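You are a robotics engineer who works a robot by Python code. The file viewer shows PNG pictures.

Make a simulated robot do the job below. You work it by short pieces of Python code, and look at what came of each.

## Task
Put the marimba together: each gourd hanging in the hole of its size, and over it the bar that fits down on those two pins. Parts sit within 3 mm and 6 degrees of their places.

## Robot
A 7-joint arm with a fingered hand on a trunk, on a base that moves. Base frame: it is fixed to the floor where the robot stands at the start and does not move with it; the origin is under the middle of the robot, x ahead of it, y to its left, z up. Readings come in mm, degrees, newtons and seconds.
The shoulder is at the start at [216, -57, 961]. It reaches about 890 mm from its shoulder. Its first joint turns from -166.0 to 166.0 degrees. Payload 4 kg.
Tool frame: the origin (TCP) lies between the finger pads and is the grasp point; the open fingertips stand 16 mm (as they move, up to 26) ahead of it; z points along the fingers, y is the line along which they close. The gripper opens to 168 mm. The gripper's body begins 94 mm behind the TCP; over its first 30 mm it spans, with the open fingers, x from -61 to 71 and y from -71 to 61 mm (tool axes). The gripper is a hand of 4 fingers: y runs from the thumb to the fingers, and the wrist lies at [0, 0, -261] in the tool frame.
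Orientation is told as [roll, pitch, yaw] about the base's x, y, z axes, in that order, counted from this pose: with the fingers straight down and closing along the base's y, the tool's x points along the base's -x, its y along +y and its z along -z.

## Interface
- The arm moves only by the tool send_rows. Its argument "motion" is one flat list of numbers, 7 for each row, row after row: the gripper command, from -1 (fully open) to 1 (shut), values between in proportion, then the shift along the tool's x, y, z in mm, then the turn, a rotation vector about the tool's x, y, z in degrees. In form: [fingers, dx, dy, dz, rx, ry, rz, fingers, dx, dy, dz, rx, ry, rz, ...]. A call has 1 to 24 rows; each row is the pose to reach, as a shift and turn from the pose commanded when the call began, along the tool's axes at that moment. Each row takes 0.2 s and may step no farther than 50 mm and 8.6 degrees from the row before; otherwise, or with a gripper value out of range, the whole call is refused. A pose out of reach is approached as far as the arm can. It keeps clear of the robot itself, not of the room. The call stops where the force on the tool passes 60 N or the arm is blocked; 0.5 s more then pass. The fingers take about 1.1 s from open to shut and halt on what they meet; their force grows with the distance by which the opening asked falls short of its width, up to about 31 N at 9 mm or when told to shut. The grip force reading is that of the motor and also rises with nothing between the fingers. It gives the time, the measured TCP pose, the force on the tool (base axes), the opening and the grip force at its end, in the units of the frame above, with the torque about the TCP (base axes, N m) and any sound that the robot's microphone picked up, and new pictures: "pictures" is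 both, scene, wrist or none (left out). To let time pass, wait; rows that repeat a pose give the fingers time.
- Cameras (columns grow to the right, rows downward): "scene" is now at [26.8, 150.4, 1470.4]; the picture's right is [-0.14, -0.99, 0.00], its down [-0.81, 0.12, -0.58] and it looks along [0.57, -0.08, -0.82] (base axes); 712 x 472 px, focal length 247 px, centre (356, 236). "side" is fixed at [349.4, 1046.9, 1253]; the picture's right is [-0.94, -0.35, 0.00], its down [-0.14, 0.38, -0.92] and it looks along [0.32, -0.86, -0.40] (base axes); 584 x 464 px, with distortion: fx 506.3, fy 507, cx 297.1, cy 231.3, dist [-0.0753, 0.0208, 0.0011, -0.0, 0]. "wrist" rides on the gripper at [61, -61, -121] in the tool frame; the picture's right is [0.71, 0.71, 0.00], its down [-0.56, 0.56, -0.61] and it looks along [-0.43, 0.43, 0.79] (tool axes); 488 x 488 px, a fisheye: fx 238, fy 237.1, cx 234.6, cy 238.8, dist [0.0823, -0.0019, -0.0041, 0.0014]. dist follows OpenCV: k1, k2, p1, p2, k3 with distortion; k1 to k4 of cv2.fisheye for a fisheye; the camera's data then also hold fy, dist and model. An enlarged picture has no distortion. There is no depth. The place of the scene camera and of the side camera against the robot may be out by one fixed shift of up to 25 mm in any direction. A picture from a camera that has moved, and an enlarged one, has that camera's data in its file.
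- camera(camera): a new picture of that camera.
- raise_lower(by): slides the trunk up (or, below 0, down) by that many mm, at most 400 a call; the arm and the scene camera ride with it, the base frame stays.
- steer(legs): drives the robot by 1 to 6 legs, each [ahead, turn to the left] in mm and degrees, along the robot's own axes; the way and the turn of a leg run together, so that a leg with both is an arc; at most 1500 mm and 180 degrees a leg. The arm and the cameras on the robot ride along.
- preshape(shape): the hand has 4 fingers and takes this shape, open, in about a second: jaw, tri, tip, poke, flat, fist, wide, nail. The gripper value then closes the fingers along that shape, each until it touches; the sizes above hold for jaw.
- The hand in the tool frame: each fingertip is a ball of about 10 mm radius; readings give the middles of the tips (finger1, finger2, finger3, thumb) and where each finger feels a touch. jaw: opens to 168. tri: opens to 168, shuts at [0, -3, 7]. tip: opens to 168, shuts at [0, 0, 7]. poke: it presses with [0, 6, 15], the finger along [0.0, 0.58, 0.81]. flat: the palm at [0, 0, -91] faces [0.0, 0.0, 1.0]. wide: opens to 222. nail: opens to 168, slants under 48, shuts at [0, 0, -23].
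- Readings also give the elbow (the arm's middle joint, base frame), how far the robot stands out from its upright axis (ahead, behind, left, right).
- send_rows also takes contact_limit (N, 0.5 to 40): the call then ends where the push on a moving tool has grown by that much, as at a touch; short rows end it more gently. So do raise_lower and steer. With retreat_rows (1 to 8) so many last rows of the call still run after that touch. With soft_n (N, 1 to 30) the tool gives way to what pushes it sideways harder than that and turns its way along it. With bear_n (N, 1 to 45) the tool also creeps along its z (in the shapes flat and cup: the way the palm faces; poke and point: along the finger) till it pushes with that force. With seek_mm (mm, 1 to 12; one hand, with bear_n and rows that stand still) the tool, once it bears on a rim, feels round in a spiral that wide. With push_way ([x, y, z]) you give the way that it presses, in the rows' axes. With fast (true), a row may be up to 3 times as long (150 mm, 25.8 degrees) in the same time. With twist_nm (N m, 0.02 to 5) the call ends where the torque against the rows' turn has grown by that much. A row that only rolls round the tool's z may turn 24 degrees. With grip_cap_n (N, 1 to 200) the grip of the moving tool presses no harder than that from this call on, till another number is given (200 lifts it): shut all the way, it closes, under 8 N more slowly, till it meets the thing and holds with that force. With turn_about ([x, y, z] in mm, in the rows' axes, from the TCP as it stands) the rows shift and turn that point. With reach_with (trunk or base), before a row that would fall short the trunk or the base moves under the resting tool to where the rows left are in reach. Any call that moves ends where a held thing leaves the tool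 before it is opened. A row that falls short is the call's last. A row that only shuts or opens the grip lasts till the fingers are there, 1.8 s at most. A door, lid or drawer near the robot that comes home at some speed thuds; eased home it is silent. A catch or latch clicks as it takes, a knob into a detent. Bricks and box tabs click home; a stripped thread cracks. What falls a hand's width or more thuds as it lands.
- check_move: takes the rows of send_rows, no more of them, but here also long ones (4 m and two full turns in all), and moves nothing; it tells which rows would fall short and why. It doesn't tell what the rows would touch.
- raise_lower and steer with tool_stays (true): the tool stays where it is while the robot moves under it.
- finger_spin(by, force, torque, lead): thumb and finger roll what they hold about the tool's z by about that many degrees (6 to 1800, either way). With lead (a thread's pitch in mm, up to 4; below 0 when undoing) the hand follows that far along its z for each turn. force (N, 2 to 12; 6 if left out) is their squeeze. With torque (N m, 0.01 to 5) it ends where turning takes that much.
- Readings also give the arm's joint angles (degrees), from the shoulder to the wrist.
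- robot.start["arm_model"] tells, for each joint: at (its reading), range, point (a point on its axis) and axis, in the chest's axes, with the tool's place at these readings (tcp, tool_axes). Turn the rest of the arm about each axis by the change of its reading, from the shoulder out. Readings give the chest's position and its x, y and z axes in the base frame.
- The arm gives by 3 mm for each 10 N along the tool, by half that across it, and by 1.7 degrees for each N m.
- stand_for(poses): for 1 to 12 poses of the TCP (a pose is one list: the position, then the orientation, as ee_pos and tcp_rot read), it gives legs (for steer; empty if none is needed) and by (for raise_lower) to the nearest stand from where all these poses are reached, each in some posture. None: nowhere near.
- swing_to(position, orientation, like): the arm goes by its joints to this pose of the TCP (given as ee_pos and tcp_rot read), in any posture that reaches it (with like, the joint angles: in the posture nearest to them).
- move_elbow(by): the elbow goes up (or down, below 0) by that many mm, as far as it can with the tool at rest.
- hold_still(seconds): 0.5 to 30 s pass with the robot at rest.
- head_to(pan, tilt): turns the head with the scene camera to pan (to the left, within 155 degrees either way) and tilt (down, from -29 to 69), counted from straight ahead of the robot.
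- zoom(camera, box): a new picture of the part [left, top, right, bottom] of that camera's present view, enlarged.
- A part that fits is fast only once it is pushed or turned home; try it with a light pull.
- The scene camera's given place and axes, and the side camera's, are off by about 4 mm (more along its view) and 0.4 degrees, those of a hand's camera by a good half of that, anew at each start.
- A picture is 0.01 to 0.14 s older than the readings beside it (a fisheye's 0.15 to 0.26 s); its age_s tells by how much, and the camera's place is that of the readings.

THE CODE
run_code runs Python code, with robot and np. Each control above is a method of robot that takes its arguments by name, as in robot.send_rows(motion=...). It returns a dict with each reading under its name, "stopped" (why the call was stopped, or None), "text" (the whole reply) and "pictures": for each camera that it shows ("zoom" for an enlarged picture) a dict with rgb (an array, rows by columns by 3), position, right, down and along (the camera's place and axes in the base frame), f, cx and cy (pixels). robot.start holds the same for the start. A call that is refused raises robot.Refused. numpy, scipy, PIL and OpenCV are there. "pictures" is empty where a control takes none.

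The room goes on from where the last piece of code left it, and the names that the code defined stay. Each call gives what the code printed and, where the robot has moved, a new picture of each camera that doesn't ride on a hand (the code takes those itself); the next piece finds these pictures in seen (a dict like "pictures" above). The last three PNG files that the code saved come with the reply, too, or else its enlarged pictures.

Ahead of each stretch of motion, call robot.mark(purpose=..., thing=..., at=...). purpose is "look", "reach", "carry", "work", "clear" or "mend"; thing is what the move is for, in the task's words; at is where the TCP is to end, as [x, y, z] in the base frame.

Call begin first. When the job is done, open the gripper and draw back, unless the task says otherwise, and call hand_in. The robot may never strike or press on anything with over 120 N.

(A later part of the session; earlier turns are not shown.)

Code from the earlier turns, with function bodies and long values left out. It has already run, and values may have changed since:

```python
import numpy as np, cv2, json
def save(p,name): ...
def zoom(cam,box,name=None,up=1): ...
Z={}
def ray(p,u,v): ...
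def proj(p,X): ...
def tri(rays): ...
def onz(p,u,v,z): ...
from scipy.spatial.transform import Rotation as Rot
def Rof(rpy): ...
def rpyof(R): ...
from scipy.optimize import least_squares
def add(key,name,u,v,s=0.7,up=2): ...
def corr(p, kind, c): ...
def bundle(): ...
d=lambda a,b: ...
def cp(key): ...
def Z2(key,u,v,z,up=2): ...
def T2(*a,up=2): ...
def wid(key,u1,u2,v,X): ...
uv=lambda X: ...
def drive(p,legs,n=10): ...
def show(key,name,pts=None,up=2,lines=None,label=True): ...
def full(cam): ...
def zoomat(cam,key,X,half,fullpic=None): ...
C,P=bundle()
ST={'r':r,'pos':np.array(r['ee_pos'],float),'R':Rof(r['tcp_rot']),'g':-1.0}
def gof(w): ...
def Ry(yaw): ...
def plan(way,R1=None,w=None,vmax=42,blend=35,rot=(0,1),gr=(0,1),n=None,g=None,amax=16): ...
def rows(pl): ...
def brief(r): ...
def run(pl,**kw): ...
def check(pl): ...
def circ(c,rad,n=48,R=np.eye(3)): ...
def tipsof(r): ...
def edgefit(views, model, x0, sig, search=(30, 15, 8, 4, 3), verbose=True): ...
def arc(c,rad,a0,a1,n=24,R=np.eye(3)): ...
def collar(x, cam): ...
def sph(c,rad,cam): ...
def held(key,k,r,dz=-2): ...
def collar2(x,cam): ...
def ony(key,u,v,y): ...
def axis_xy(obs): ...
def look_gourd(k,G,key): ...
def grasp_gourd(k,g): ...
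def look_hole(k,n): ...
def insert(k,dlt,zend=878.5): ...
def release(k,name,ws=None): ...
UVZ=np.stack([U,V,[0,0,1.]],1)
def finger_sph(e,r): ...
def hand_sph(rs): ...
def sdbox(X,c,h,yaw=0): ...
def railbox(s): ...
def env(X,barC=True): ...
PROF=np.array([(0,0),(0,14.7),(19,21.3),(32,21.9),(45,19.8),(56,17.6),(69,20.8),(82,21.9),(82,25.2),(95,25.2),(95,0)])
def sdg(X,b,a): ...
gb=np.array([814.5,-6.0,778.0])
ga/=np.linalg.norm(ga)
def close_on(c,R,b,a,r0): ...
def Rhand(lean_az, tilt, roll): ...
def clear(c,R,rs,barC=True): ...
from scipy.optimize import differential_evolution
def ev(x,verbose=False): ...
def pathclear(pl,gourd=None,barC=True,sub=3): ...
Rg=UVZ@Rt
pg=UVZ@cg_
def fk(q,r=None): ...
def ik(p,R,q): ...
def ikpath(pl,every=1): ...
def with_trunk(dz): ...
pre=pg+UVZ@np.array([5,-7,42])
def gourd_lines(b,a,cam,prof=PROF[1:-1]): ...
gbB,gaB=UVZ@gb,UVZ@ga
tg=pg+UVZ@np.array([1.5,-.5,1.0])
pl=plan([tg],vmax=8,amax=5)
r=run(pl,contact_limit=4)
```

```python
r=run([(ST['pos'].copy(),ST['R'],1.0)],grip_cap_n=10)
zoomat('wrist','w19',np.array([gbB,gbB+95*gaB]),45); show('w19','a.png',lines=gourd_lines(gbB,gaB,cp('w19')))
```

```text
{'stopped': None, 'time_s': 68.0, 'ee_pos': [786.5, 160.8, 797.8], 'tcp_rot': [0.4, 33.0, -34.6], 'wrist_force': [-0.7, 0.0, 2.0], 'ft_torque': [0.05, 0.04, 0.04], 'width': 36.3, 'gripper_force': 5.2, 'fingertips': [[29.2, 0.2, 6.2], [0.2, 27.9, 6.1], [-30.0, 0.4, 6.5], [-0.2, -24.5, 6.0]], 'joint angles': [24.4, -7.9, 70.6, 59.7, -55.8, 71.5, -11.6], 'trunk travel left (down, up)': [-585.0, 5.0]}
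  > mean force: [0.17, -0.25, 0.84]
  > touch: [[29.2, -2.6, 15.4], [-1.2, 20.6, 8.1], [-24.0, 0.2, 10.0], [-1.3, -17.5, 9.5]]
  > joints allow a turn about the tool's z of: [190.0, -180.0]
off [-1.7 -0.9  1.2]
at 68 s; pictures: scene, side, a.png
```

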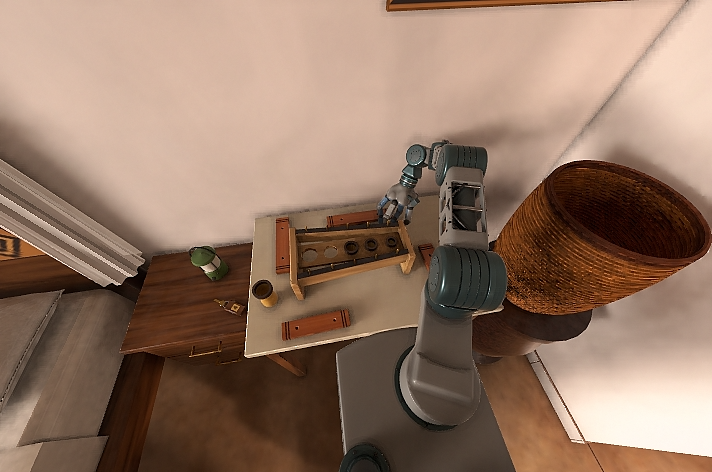

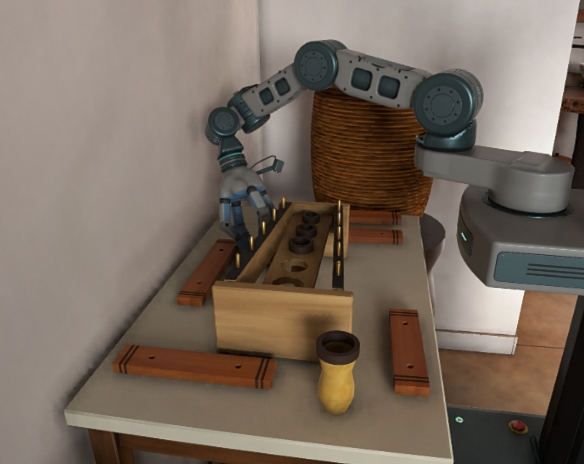

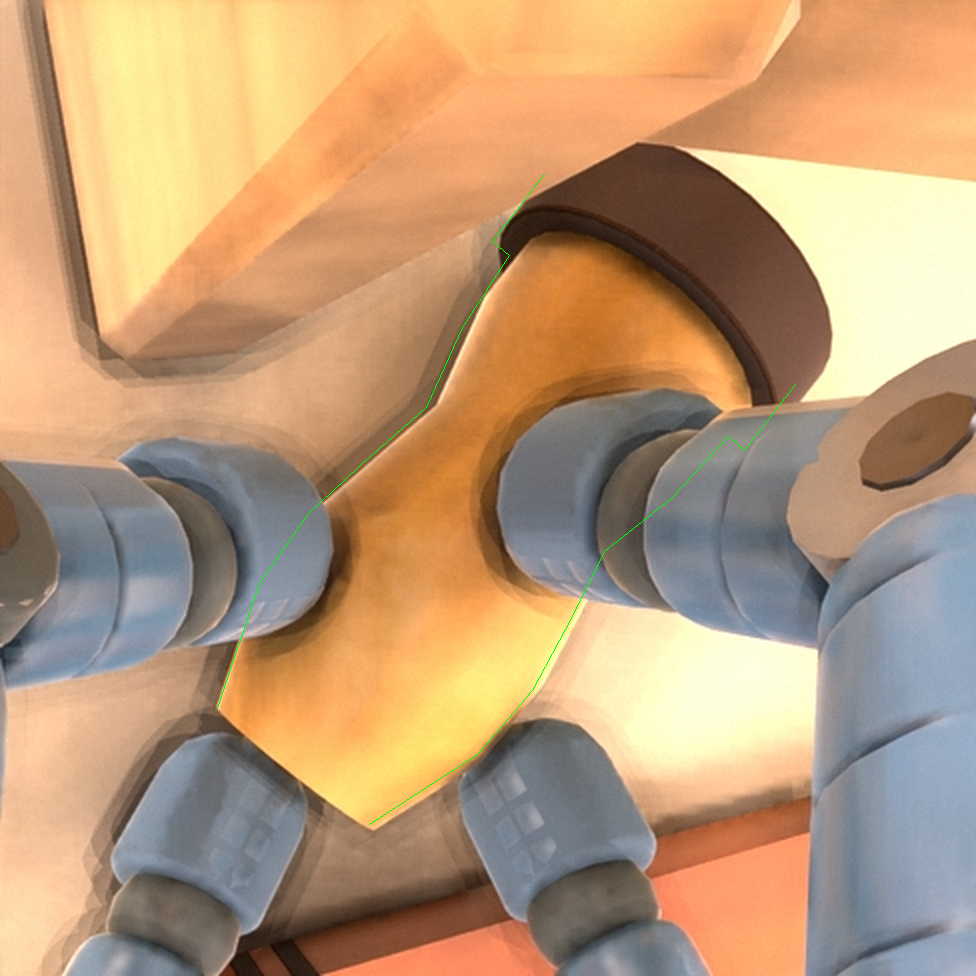

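```python
p_now=UVZ.T@ST['pos']; R_now=UVZ.T@ST['R']; dmeas=UVZ.T@(np.array(ST['r']['ee_pos'])-ST['pos'])
gb1=np.array([817.3,-6.8,778.0])
gb_t=R_now.T@(gb1-p_now-dmeas); ga_t=R_now.T@ga
ss=np.arange(5,94,4.); 
def gourd_pts(b,a):
    l=np.cross(a,[0,0,1.]); l/=np.linalg.norm(l); m=np.cross(l,a); out=[]
    for s,rr in [(0,14.7),(10,18.2),(19,21.3),(32,21.9),(45,19.8),(69,20.8),(82,25.2),(88,25.2),(95,25.2)]:
        for t in np.radians(np.arange(0,360,20)): out.append(b+a*s+rr*(np.cos(t)*l+np.sin(t)*m))
    return np.array(out)
def env2(X):
    d=env(X)
    for n,(a,b,L) in dict(D=('Dn','Df',219),E=('En','Ef',277)).items():
        A,B=uv(P[a]),uv(P[b]); c=(A+B)/2; c[2]=766
        d['bar'+n]=sdbox(X,c,np.array([L/2,24,8]),np.degrees(np.arctan2((B-A)[1],(B-A)[0])))
    return d
def dpose(u,v,dyaw,dp,lift):
    R=Rot.from_euler('z',dyaw,degrees=True).as_matrix()@Rot.from_rotvec(-np.radians(dp)*np.array([.715,.70,0])).as_matrix()@R_now
    return np.array([u,v,p_now[2]+lift+72*np.sin(np.radians(dp))]),R
from scipy.interpolate import PchipInterpolator
keys=np.array([[p_now[0],p_now[1],0,0,0],[812,-9,-2,1,1.5],[822,-28,-6,4,2],[829,-52,-6,7,2],[830,-80,0,8,2],[824,-105,14,8,2],[816,-122,27,8,1]])
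tt=np.r_[0,np.cumsum(np.linalg.norm(np.diff(keys[:,:2],axis=0),axis=1))]; F=PchipInterpolator(tt/tt[-1],keys)
N=16; st=np.minimum(np.minimum(np.arange(N)+.6,(N-np.arange(N)-.5)),3); f=np.cumsum(st)/st.sum()
pl=[]; q=ST['r']['joint angles']
for x in F(f):
    p,R=dpose(*x); pl.append((UVZ@p,UVZ@R,1.0))
    Pp,s=hand_sph([29.2,27.9,30,24.5]); X=p+dmeas+Pp@R.T; dh={k:(v-s).min() for k,v in env2(X).items()}
    dg={k:v.min() for k,v in env2(gourd_pts(p+dmeas+R@gb_t,R@ga_t)).items()}
    q,e=ik(UVZ@p,UVZ@R,q)
    print(p,np.round(q).astype(int).tolist(),round(e,1),'hand',{k:round(float(v)) for k,v in dh.items() if v<15},'gourd',{k:round(float(v)) for k,v in dg.items() if v<15})
check(pl)
```

```text
[805.6   3.2 796.9] [23, -6, 71, 59, -57, 72, -11] 0.0 hand {'table': 7, 'endR': 12, 'barC': 10} gourd {'table': 1}
[808.2  -1.7 797.9] [22, -4, 71, 58, -58, 72, -10] 0.0 hand {'table': 8, 'endR': 15, 'barC': 10} gourd {'table': 1}
[812.3  -9.6 799.4] [22, -3, 71, 57, -58, 72, -10] 0.0 hand {'table': 10, 'barC': 10} gourd {'table': 2, 'endR': 14}
[817.4 -18.6 801.5] [25, -6, 70, 58, -54, 71, -11] 0.0 hand {'table': 13, 'barC': 14} gourd {'table': 3, 'endR': 13, 'barC': 13}
[821.9 -27.8 803.6] [28, -10, 68, 60, -51, 70, -12] 0.0 hand {} gourd {'table': 3, 'endR': 9, 'barC': 12}
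[825.6 -37.5 805.3] [30, -12, 68, 59, -49, 70, -14] 0.0 hand {} gourd {'table': 3, 'endR': 6, 'barC': 12}
[828.4 -47.4 806.9] [31, -13, 67, 59, -47, 70, -15] 0.0 hand {} gourd {'table': 3, 'endR': 6, 'barC': 14}
[829.3 -57.6 807.7] [32, -13, 67, 58, -46, 71, -17] 0.0 hand {} gourd {'table': 3, 'endR': 7}
[829.8 -67.9 808.3] [31, -12, 68, 56, -47, 73, -18] 0.0 hand {} gourd {'table': 3, 'endR': 9}
[830.  -78.2 808.6] [30, -9, 70, 53, -48, 76, -21] 0.0 hand {} gourd {'table': 3}
[829.  -88.4 808.6] [26, -4, 71, 50, -49, 79, -24] 0.0 hand {'wall': 11} gourd {'table': 3}
[826.2 -98.4 808.6] [24, -2, 73, 47, -49, 82, -30] 0.0 hand {'wall': 6} gourd {'table': 3}
[ 822.9 -108.1  808.5] [25, -2, 75, 43, -50, 86, -35] 0.0 hand {'wall': 3} gourd {'table': 3}
[ 819.3 -115.9  808.1] [26, -4, 77, 39, -52, 89, -37] 0.0 hand {'wall': 1} gourd {'table': 2}
[ 816.9 -120.5  807.7] [27, -5, 78, 37, -54, 91, -38] 0.0 hand {'wall': 1} gourd {'table': 2}
[ 816.  -122.   807.6] [27, -6, 78, 36, -55, 91, -39] 0.0 hand {'wall': 1} gourd {'table': 2}
16 rows every row is in reach
fingertips at the last pose, as now bent (base frame): [[794.0, 43.0, 815.0], [825.0, 66.0, 802.0], [848.0, 36.0, 789.0], [818.0, 16.0, 802.0]]
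at 68 s; pictures: scene, side
```

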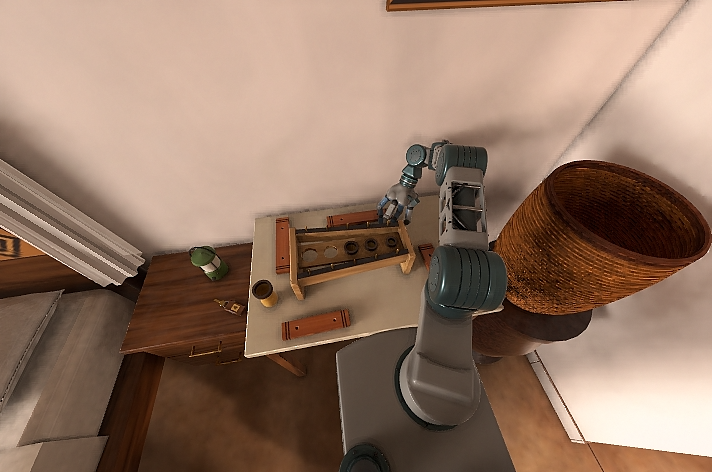

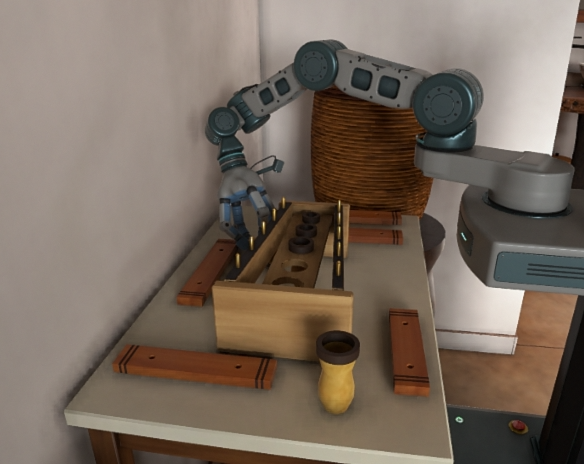

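```python
keys=np.array([[p_now[0],p_now[1],0,0,0],[812,-9,-2,1,1.5],[822,-28,-6,4,1.5],[829,-52,-6,7,1.5],[828,-80,-2,8,1],[818,-106,10,8,.5],[806,-126,22,8,-1]])
tt=np.r_[0,np.cumsum(np.linalg.norm(np.diff(keys[:,:2],axis=0),axis=1))]; F=PchipInterpolator(tt/tt[-1],keys)
pl=[]; q=ST['r']['joint angles']
for x in F(f):
    p,R=dpose(*x); pl.append((UVZ@p,UVZ@R,1.0))
    Pp,s=hand_sph([29.2,27.9,30,24.5]); X=p+dmeas+Pp@R.T; dh={k:(v-s).min() for k,v in env2(X).items()}
    dg={k:v.min() for k,v in env2(gourd_pts(p+dmeas+R@gb_t,R@ga_t)).items()}
    print({k:round(float(v)) for k,v in dh.items() if v<20},{k:round(float(v)) for k,v in dg.items() if v<15},end='; ')
r=run(pl,contact_limit=6)
Rn=Rof(r['tcp_rot']); gbB=r['ee_pos']+Rn@gb_t; gaB=Rn@ga_t
zoomat('wrist','w20',np.array([gbB,gbB+95*gaB]),45); show('w20','a.png',lines=gourd_lines(gbB,gaB,cp('w20')))
Z['w20f']=full('wrist'); show('w20f','b.png',P,label=False)
```

```text
{'table': 7, 'wall': 18, 'endR': 12, 'barC': 10} {'table': 1}; {'table': 8, 'wall': 17, 'endR': 15, 'barC': 10} {'table': 2}; {'table': 10, 'wall': 17, 'endR': 20, 'barC': 10} {'table': 2, 'endR': 14}; {'table': 13, 'barC': 14} {'table': 2, 'endR': 12, 'barC': 12}; {'table': 15, 'barC': 17} {'table': 2, 'endR': 9, 'barC': 12}; {'table': 18, 'barC': 17} {'table': 2, 'endR': 5, 'barC': 11}; {'table': 20, 'barC': 18} {'table': 2, 'endR': 7}; {} {'table': 2, 'endR': 7}; {} {'table': 2, 'endR': 11}; {'wall': 19} {'table': 2}; {'wall': 17} {'table': 2}; {'wall': 15} {'table': 1}; {'wall': 14} {'table': 1}; {'table': 20, 'wall': 14} {'table': 0}; {'table': 19, 'wall': 14} {'table': 0}; {'table': 19, 'wall': 14} {'table': 0}; {'stopped': 'stopped in row 6: the held thing left the tool; the commanded pose is now the measured one', 'time_s': 70.5, 'ee_pos': [812.2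, 130.3, 804.2], 'tcp_rot': [0.6, 28.5, -40.6], 'wrist_force': [-0.4, 0.3, 0.4], 'ft_torque': [0.01, -0.02, 0.02], 'width': 30.3, 'gripper_force': 6.8, 'fingertips': [[22.3, 0.1, 2.1], [0.0, 16.3, 3.3], [-19.9, 0.1, 3.4], [0.1, -15.7, 4.6]], 'joint angles': [29.7, -11.9, 67.5, 60.7, -48.9, 69.3, -13.6], 'trunk travel left (down, up)': [-583.0, 7.0]}
  > touch: [[22.2, -2.4, 14.4], -, -, -]
  > joints allow a turn about the tool's z of: [200.0, -190.0]
  > stopped in row 6: the held thing left the tool; the commanded pose is now the measured one
off [-2.9 96.8 -1.4]
at 71 s; pictures: scene, side, a.png, b.png
```

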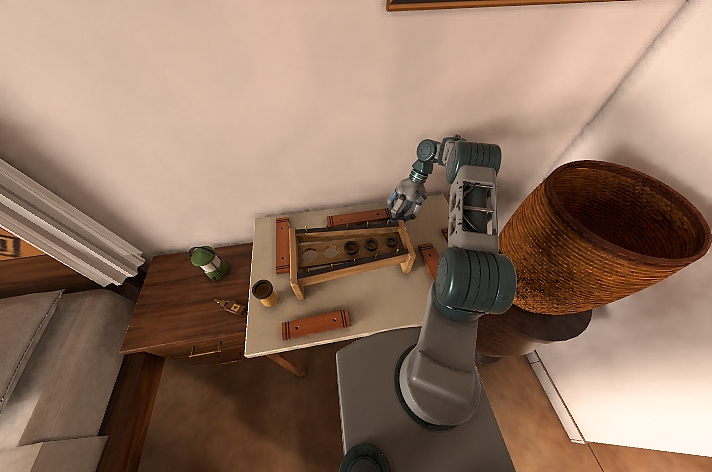

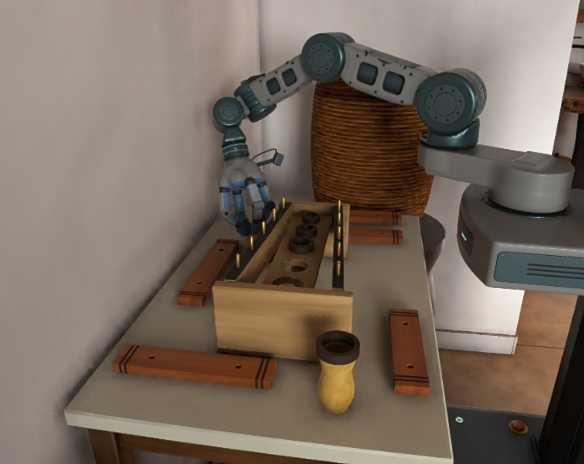

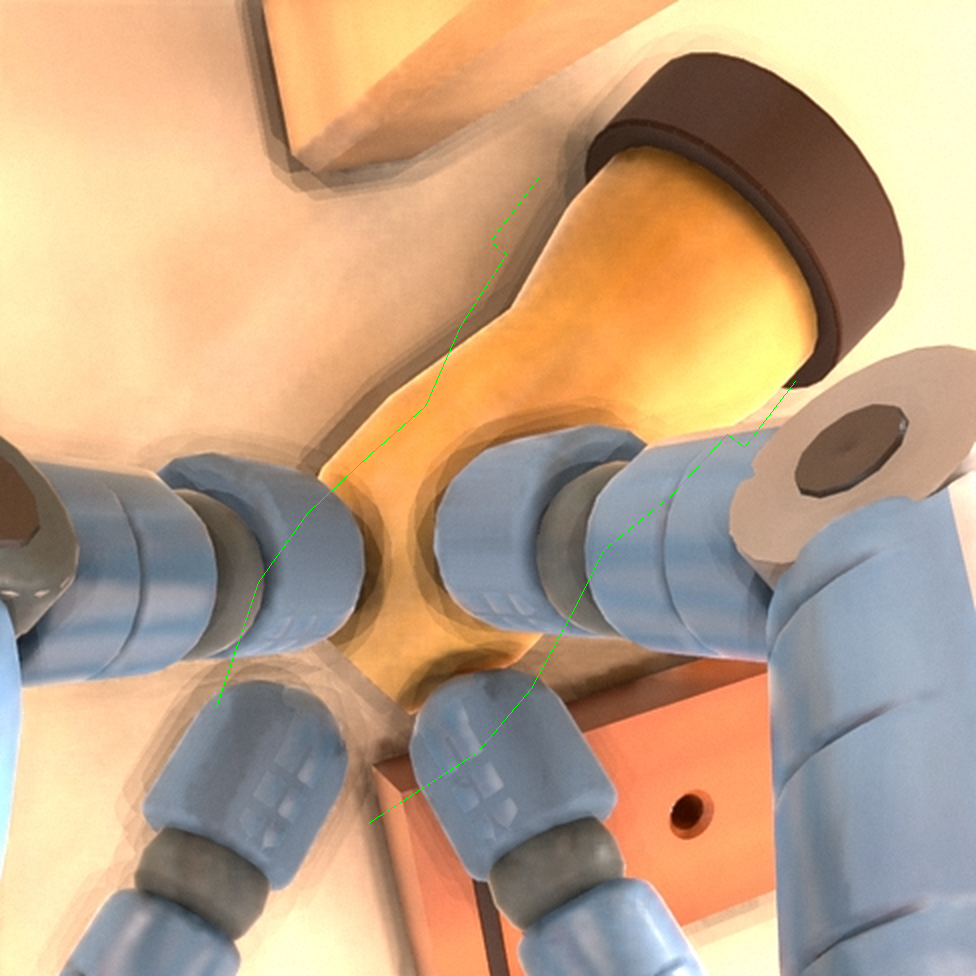

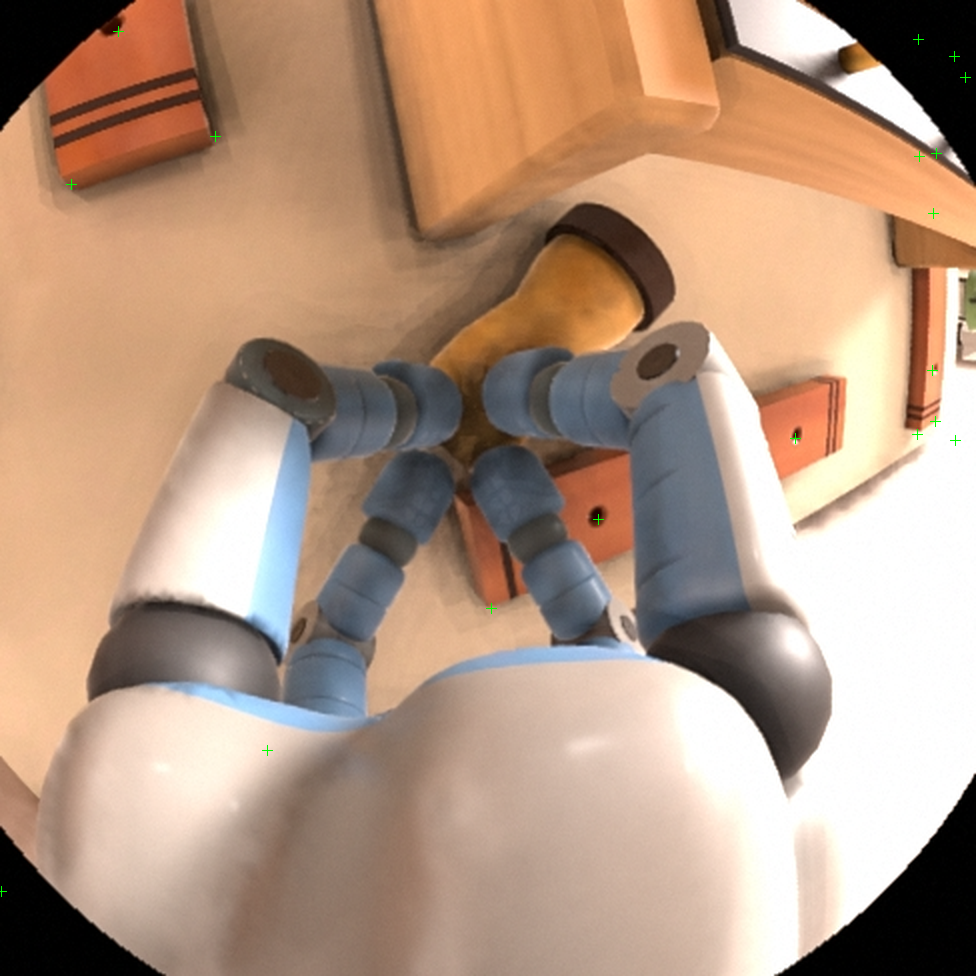

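```python
def gourd_model(x,cam):
    b=np.array([x[0],x[1],x[3]]); a=np.array([np.cos(np.radians(x[2]))*np.cos(np.radians(x[4])),np.sin(np.radians(x[2]))*np.cos(np.radians(x[4])),np.sin(np.radians(x[4]))])
    return UVZ@b,UVZ@a
def ring(b,a,s,rr,n=40):
    l=np.cross(a,[0,0,1.]) if abs(a[2])<.95 else np.cross(a,[1.,0,0]); l/=np.linalg.norm(l); return circ(b+a*s,rr,n,R=np.stack([l,np.cross(a,l),a],1))
def glines(b,a,cam): return gourd_lines(b,a,cam)+[ring(b,a,95,25),ring(b,a,82,25),ring(b,a,0,14.7)]
from scipy.spatial import ConvexHull
def sil_dist(key,b,a,pts):
    # signed px distance of picture points to the gourd's outline (union of hulls of neighbouring rings)
    cam=cp(key); pr=PROF[1:-1]; rings=[proj(cam,ring(b,a,s,rr)) for s,rr in pr]; out=np.full(len(pts),1e9)
    for A,B in zip(rings[:-1],rings[1:]):
        eq=ConvexHull(np.r_[A,B]).equations; out=np.minimum(out,(pts@eq[:,:2].T+eq[:,2]).max(1))
    return out
def fit_lying(obs,x0):
    def res(x):
        b,a=gourd_model(x,None); return np.r_[np.concatenate([sil_dist(k,b,a,(np.array(p)+.5)/2-.5) for k,p in obs.items()]),(x[3]-778)/.5,(x[4]-3.3)/.5]
    s=least_squares(res,x0,diff_step=1e-5); print(np.round(s.x,1),np.round(s.fun,1)); return s.x
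xl=fit_lying({'w20':[(322,470),(380,404),(450,351),(513,308),(566,210),(588,160),(680,60),(730,54),(830,115),(902,240),(890,310),(810,383),(770,395),(720,420),(345,658),(400,705),(530,645)]},[825,-12,125,778,3.3])
b,a=gourd_model(xl,None); show('w20','a.png',lines=glines(b,a,cp('w20')))
for s in (0,26,56,95): print(s,uv(b+a*s))
print(uv(np.array(r['ee_pos'])),[uv(t) for t in tipsof(r)])
```

```text
[822.3 -31.  124.3 778.3   4.2] [ 1.2 -0.7 -1.6 -2.4  0.5 -0.7 -1.4  0.8  0.4  0.6  1.4 -0.3 -0.  -5.7  1.7  0.3 -0.6  0.5  1.8]
0 [822.3 -31.  778.3]
26 [807.7  -9.6 780.2]
56 [790.9  15.1 782.3]
95 [769.   47.2 785.2]
[822.  -30.4 804.2] [array([809.4, -14.2, 813. ]), array([833.9, -19.2, 801.5]), array([831.9, -42.8, 791.7]), array([808.3, -38.3, 800.1])]
at 71 s; pictures: a.png
```

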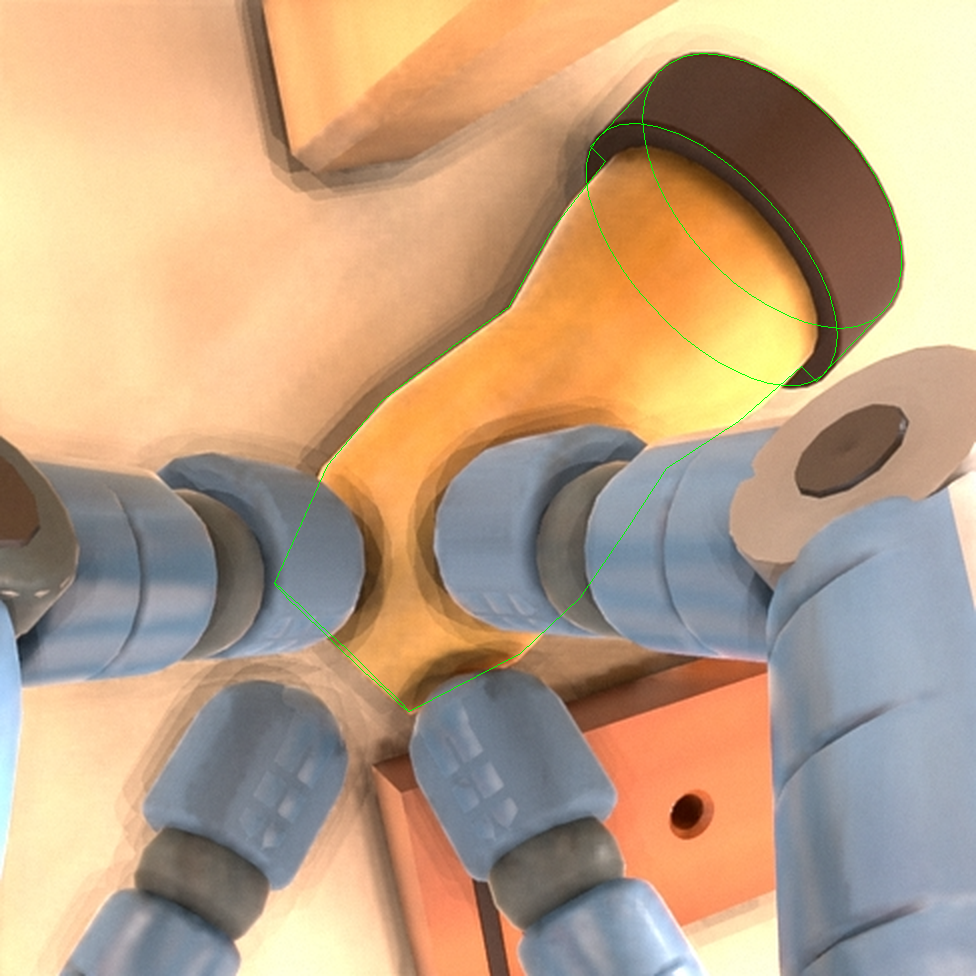

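```python
gb=np.array([822.0,-29.8,778.0]); ga=np.array([np.cos(np.radians(124.3)),np.sin(np.radians(124.3)),.065]); ga/=np.linalg.norm(ga)
def ev2(x,verbose=False):
    az,tilt,roll,s,lat,hz,r0=x; R=Rhand(az,tilt,roll); lt=np.cross(ga,[0,0,1.])
    c=gb+ga*s+lt*lat+[0,0,hz]-7*R[:,2]
    Pp,sr=hand_sph([r0]*4); X=c+Pp@R.T; cl={k:round(float((v-sr).min()),1) for k,v in env(X).items()}; cg=(sdg(X,gb,ga)-sr).min()
    co=close_on(c,R,gb,ga,r0); ang=np.array([o[1] for o in co]); rs=np.array([o[0] for o in co])
    m=min(min(v for k,v in cl.items() if k!='table')-1,cl['table']+2.5,cg+3)
    nn=np.array([o[2] for o in co]); side=nn@lt
    iL,iR=side.argmax(),side.argmin()
    cost=-min(m,4)*10+60*(2-side[iL]+side[iR])+25*max(0,-(nn[iL]+nn[iR])@ga)+.5*(abs(rs[0]-rs[2])+abs(rs[1]-rs[3]))+.1*ang.max()
    if verbose: print(np.round(x,1),cl,'gourd',round(cg,1),'\n ',[(round(float(o[0])),round(o[1]),np.round([o[2]@ga,o[2]@lt,o[2][2]],2).tolist(),round(o[3])) for o in co],'tcp',c)
    return cost
for rr in ((-75,-45),(-45,-20),(-105,-75)):
    so=differential_evolution(ev2,[(-75,20),(5,32),rr,(18,55),(-8,8),(-3,18),(36,52)],maxiter=28,popsize=8,seed=2,polish=False); print(so.fun); ev2(so.x,True)
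for x in ([-56,28,-56,25,0,12,41],[-56,30,-56,24,0,12,41]): print(ev2(np.array(x,float),True))
```

```text
-24.475417041821512
[-56.7  31.6 -59.9  21.4   0.1  11.   37.4] {'table': 2.0, 'wall': 30.8, 'endR': 13.4, 'endL': 306.7, 'railf': 36.9, 'railn': 130.3, 'shelf': 62.6, 'pins': 45.2, 'barC': 7.0} gourd 1.4 
  [(33, 51, [0.2, 0.09, 0.99], 53), (27, 21, [-0.05, 0.94, 0.33], 20), (33, 28, [-1.0, 0.0, -0.06], -9), (27, 22, [-0.05, -0.92, 0.37], 24)] tcp [812.1 -15.2 796.3]
-21.88066316037848
[-48.2  25.9 -41.4  28.6  -2.3  10.7  47.4] {'table': 1.5, 'wall': 35.9, 'endR': 5.9, 'endL': 302.8, 'railf': 10.4, 'railn': 119.0, 'shelf': 36.9, 'pins': 20.9, 'barC': 6.0} gourd 1.1 
  [(42, 69, [-0.08, -0.42, 0.9], 69), (29, 21, [0.16, 0.91, 0.39], 37), (41, 26, [-1.0, 0.0, -0.06], -9), (26, 23, [-0.05, -0.95, 0.31], 23)] tcp [806.   -9.8 796.9]
-10.53361826600506
[-65.6  29.7 -75.5  19.5  -0.8  12.5  36.4] {'table': 5.3, 'wall': 52.7, 'endR': 5.3, 'endL': 303.1, 'railf': 33.4, 'railn': 116.8, 'shelf': 51.8, 'pins': 55.1, 'barC': 5.2} gourd 2.1 
  [(31, 48, [0.2, 0.33, 0.93], 48), (26, 25, [-0.33, 0.87, 0.34], 11), (33, 33, [-1.0, 0.0, -0.06], -9), (26, 32, [-0.05, -0.88, 0.46], 29)] tcp [811.9 -17.3 797.9]
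[-56.  28. -56.  25.   0.  12.  41.] {'table': 3.7, 'wall': 39.7, 'endR': 10.9, 'endL': 300.6, 'railf': 27.4, 'railn': 121.3, 'shelf': 53.8, 'pins': 34.9, 'barC': 9.4} gourd -0.4 
  [(40, 80, [-0.24, 0.01, 0.95], 65), (26, 23, [-0.05, 0.92, 0.38], 26), (36, 24, [-1.0, 0.0, -0.06], -9), (26, 23, [-0.05, -0.92, 0.38], 26)] tcp [809.8 -11.9 797.8]
-3.6517592673205774
[-56.  30. -56.  24.   0.  12.  41.] {'table': 2.4, 'wall': 34.6, 'endR': 11.8, 'endL': 303.8, 'railf': 29.7, 'railn': 126.0, 'shelf': 56.1, 'pins': 37.4, 'barC': 9.1} gourd 1.3 
  [(32, 53, [0.18, -0.0, 0.99], 56), (26, 23, [-0.05, 0.92, 0.38], 25), (36, 26, [-1.0, 0.0, -0.06], -9), (26, 23, [-0.05, -0.92, 0.38], 25)] tcp [810.5 -12.9 797.6]
-20.913977615561095
at 71 s; pictures: none, as the robot has not moved
```

```python
xg=np.array([-56,31,-57,25.5,-.5,11.8,41.5]); ev2(xg,True)
Rt=Rhand(*xg[:3]); lt=np.cross(ga,[0,0,1.]); cg_=gb+ga*xg[3]+lt*xg[4]+[0,0,xg[5]]-7*Rt[:,2]
Rg=UVZ@Rt; pg=UVZ@cg_
pl=[(ST['pos'].copy(),ST['R'],gof(64))]
sv=dict(ST); ST['g']=gof(64)
pl+=plan([np.r_[(ST['pos'][:2]*.3+pg[:2]*.7),804],pg],Rg,vmax=6,amax=4,blend=8)
pathclear(pl,(gb,ga)); ST.update(sv); check(pl)
r=run(pl,contact_limit=5)
gbB,gaB=UVZ@gb,UVZ@ga
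zoomat('wrist','w21',np.array([gbB,gbB+95*gaB]),45); show('w21','a.png',lines=glines(gbB,gaB,cp('w21')))
```

```text
[-56.   31.  -57.   25.5  -0.5  11.8  41.5] {'table': 1.4, 'wall': 33.6, 'endR': 9.5, 'endL': 303.2, 'railf': 30.1, 'railn': 126.5, 'shelf': 56.7, 'pins': 37.6, 'barC': 8.8} gourd 1.6 
  [(32, 77, [-0.24, 0.01, 0.95], 57), (27, 23, [-0.05, 0.92, 0.37], 26), (38, 27, [-1.0, 0.0, -0.06], -9), (26, 23, [-0.05, -0.92, 0.38], 27)] tcp [809.3 -12.  797.5]
{'table': (1.1, 6), 'wall': (21.2, 0), 'endR': (9.4, 6), 'railf': (30.0, 5), 'pins': (37.4, 5), 'barC': (8.6, 6), 'gourd': (1.7, 6)}
7 rows every row is in reach
fingertips at the last pose, as now bent (base frame): [[783.0, 158.0, 804.0], [806.0, 155.0, 795.0], [805.0, 135.0, 786.0], [786.0, 136.0, 794.0]]
{'stopped': None, 'time_s': 73.8, 'ee_pos': [796.0, 143.8, 796.2], 'tcp_rot': [-0.6, 31.2, -45.9], 'wrist_force': [0.4, -1.1, 3.1], 'ft_torque': [-0.01, -0.01, 0.0], 'width': 62.8, 'gripper_force': 0.0, 'fingertips': [[42.1, 0.7, 6.7], [-0.3, 40.7, 6.1], [-39.4, 0.6, 6.0], [-0.3, -41.0, 6.8]], 'joint angles': [30.2, -12.8, 66.6, 65.9, -48.6, 65.4, -10.3], 'trunk travel left (down, up)': [-583.0, 7.0]}
  > touch: [[43.1, -5.0, 17.9], -, [-41.9, 2.6, 17.0], -]
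  > joints allow a turn about the tool's z of: [190.0, -200.0]
off [-0.1 -2.1 -1.3]
at 74 s; pictures: scene, side, a.png
```

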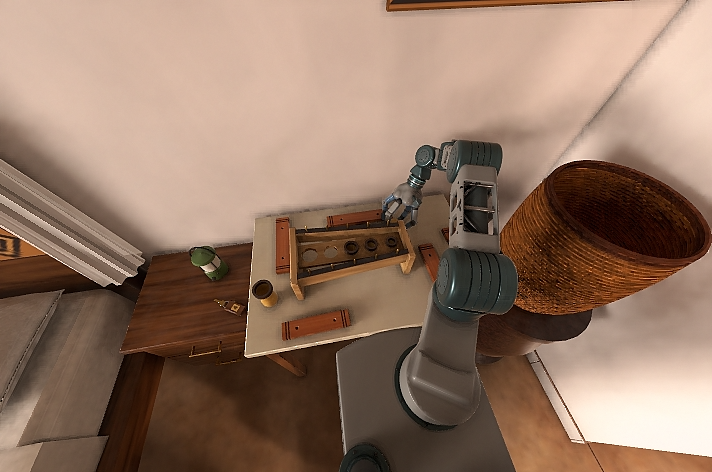

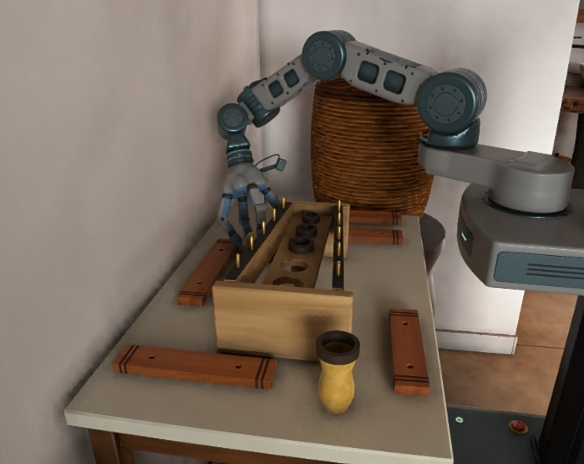

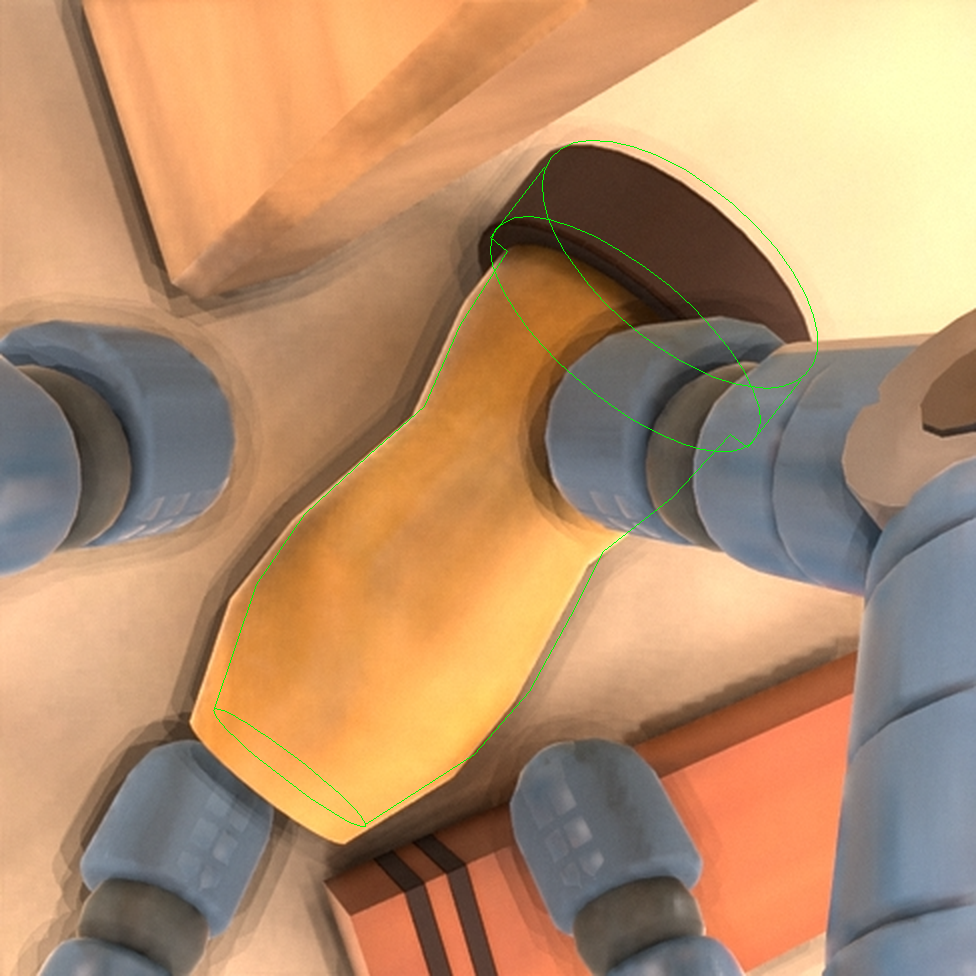

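```python
r=run([(ST['pos']+[0,0,.8],ST['R'],ST['g']),(ST['pos']+[0,0,.8],ST['R'],1.0)],grip_cap_n=7)
p_now=UVZ.T@ST['pos']; R_now=UVZ.T@ST['R']; dmeas=UVZ.T@(np.array(ST['r']['ee_pos'])-ST['pos'])
gb1=gb+[1.5,-1,0]; gb_t=R_now.T@(gb1-p_now-dmeas); ga_t=R_now.T@ga
keys=np.array([[p_now[0],p_now[1],0,0,0],[817,-26,-1,0,-.3],[824,-48,-2,0,-.5],[825,-72,0,0,-.5],[817,-98,8,0,-.5],[803,-118,17,0,-.5]])
tt=np.r_[0,np.cumsum(np.linalg.norm(np.diff(keys[:,:2],axis=0),axis=1))]; F=PchipInterpolator(tt/tt[-1],keys)
pl=[]; q=ST['r']['joint angles']
for x in F(f):
    p,R=dpose(*x); pl.append((UVZ@p,UVZ@R,1.0))
    Pp,s=hand_sph([36,27.9,38,24.5]); X=p+dmeas+Pp@R.T; dh={k:(v-s).min() for k,v in env2(X).items()}
    dg={k:v.min() for k,v in env2(gourd_pts(p+dmeas+R@gb_t,R@ga_t)).items()}
    q,e=ik(UVZ@p,UVZ@R,q)
    print(p,np.round(q).astype(int).tolist(),round(e,1),{k:round(float(v)) for k,v in dh.items() if v<20},{k:round(float(v)) for k,v in dg.items() if v<15})
check(pl)
zoomat('wrist','w22',np.array([gbB,gbB+95*gaB]),45); show('w22','a.png',lines=glines(gbB,gaB,cp('w22')))
```

```text
{'stopped': None, 'time_s': 75.6, 'ee_pos': [795.6, 143.8, 799.6], 'tcp_rot': [-0.4, 31.6, -45.7], 'wrist_force': [0.0, -0.8, 6.6], 'ft_torque': [0.15, 0.17, 0.01], 'width': 35.8, 'gripper_force': 4.9, 'fingertips': [[28.8, -0.4, 7.0], [0.6, 27.9, 5.5], [-38.2, 0.5, 7.2], [0.3, -24.9, 6.5]], 'joint angles': [29.6, -11.7, 66.8, 65.5, -50.0, 65.9, -9.5], 'trunk travel left (down, up)': [-583.0, 7.0]}
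  > touch: [[30.8, 0.0, 17.0], [-0.8, 19.5, 8.8], [-29.9, 0.6, 11.0], [-1.5, -16.3, 8.6]]
  > joints allow a turn about the tool's z of: [190.0, -200.0]
off [-0.5 -2.1  1.3]
[810.2 -13.5 798.2] [30, -12, 66, 66, -49, 66, -10] 0.0 {'table': 5, 'endR': 18, 'barC': 17} {'table': 1}
[812.7 -17.5 798.1] [29, -11, 67, 64, -50, 66, -9] 0.0 {'table': 5, 'barC': 15} {'table': 0, 'barC': 14}
[816.2 -24.2 798. ] [28, -8, 69, 62, -52, 67, -8] 0.0 {'table': 5, 'barC': 13} {'table': 0, 'endR': 12, 'barC': 13}
[819.6 -32.3 797.9] [26, -4, 70, 59, -54, 69, -6] 0.0 {'table': 5, 'barC': 11} {'table': 0, 'endR': 11, 'barC': 12}
[822.6 -40.7 797.8] [22, 1, 73, 54, -59, 71, -3] 0.0 {'table': 5, 'barC': 10} {'table': 0, 'endR': 9, 'barC': 11}
[824.1 -49.2 797.8] [19, 8, 75, 50, -64, 73, 0] 0.9 {'table': 5, 'barC': 11} {'table': 0, 'endR': 10, 'barC': 14}
[824.6 -57.9 797.8] [19, 8, 75, 50, -63, 74, -1] 2.7 {'table': 5, 'barC': 14} {'table': 0, 'endR': 10}
[824.9 -66.8 797.8] [19, 8, 75, 49, -62, 74, -4] 4.7 {'table': 5} {'table': 0, 'endR': 9}
[824.8 -75.4 797.8] [19, 9, 75, 49, -60, 75, -6] 6.6 {'table': 5, 'wall': 18} {'table': 0, 'endR': 13}
[822.8 -84.  797.8] [19, 9, 74, 50, -58, 76, -11] 8.1 {'table': 5, 'wall': 15} {'table': 0}
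[819.5 -92.4 797.8] [18, 10, 74, 50, -55, 78, -16] 9.1 {'table': 5, 'wall': 13} {'table': 0}
[ 816.  -100.2  797.8] [18, 11, 73, 50, -52, 79, -22] 9.6 {'table': 5, 'wall': 12} {'table': 0}
[ 811.5 -107.6  797.8] [17, 12, 73, 50, -49, 81, -28] 9.2 {'table': 5, 'wall': 11} {'table': 0}
[ 807.  -113.5  797.8] [16, 13, 73, 50, -45, 83, -34] 8.1 {'table': 5, 'wall': 11} {'table': 0}
[ 804.  -116.9  797.8] [15, 13, 73, 50, -43, 84, -38] 7.1 {'table': 5, 'wall': 11} {'table': 0}
[ 803.  -118.   797.8] [15, 14, 73, 50, -42, 84, -39] 6.8 {'table': 5, 'wall': 11} {'table': 0}
16 rows would fall short: row 7, 8, 9, 10, 11, 12, 13, 14, 15, 16 (row 7: the arm can't take that pose from this posture; short by 8.0 mm and 0.0 degrees; another posture of the arm reaches the last pose; with reach_with the robot looks for a place from which the rows are in reach)
fingertips at the last pose, as now bent (base frame): [[786.0, 53.0, 806.0], [822.0, 65.0, 791.0], [836.0, 25.0, 771.0], [796.0, 19.0, 791.0]]
at 76 s; pictures: scene, side, a.png
```

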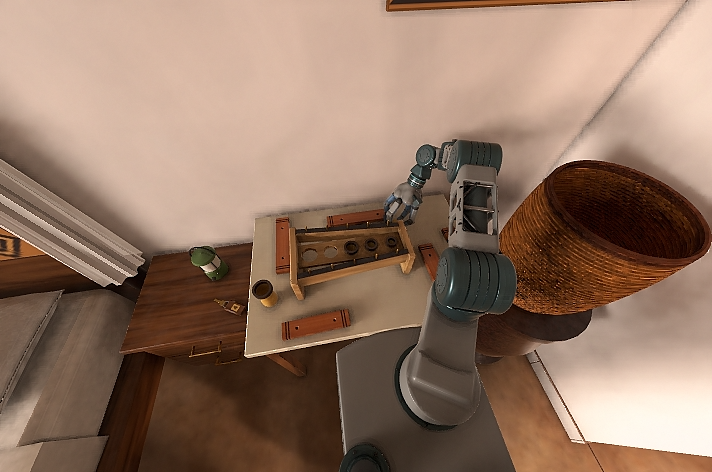

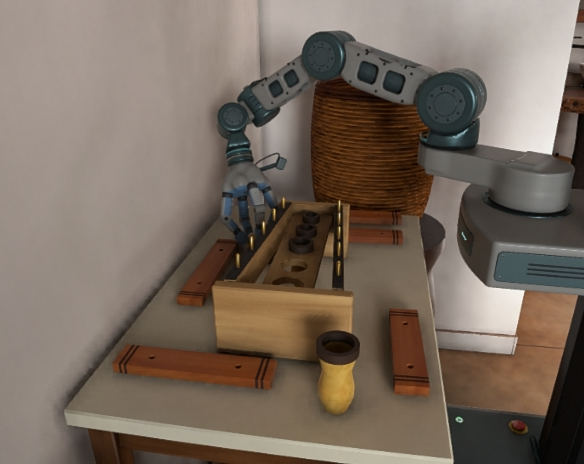

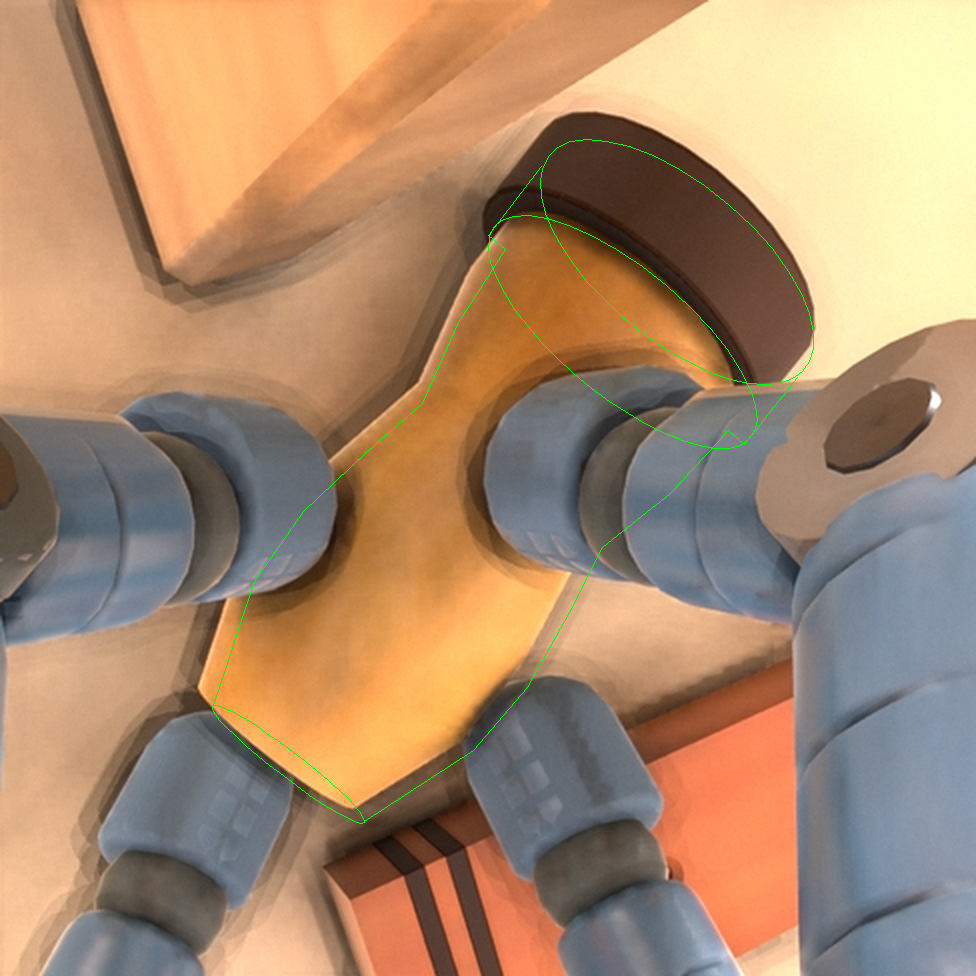

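```python
Z['s_t']=zoom('scene',[320,290,500,400]); show('s_t','a.png')
Z['d_t']=zoom('side',[400,170,584,440]); show('d_t','b.png')
print(r['robot x, y, heading'],r['chest position'],uv(np.array(r['chest position'])))
```

```text
[201.6, 108.9, 9.6] [202.1, 103.5, 1098.4] [ 218.4   62.1 1098.4]
at 76 s; pictures: a.png, b.png
```

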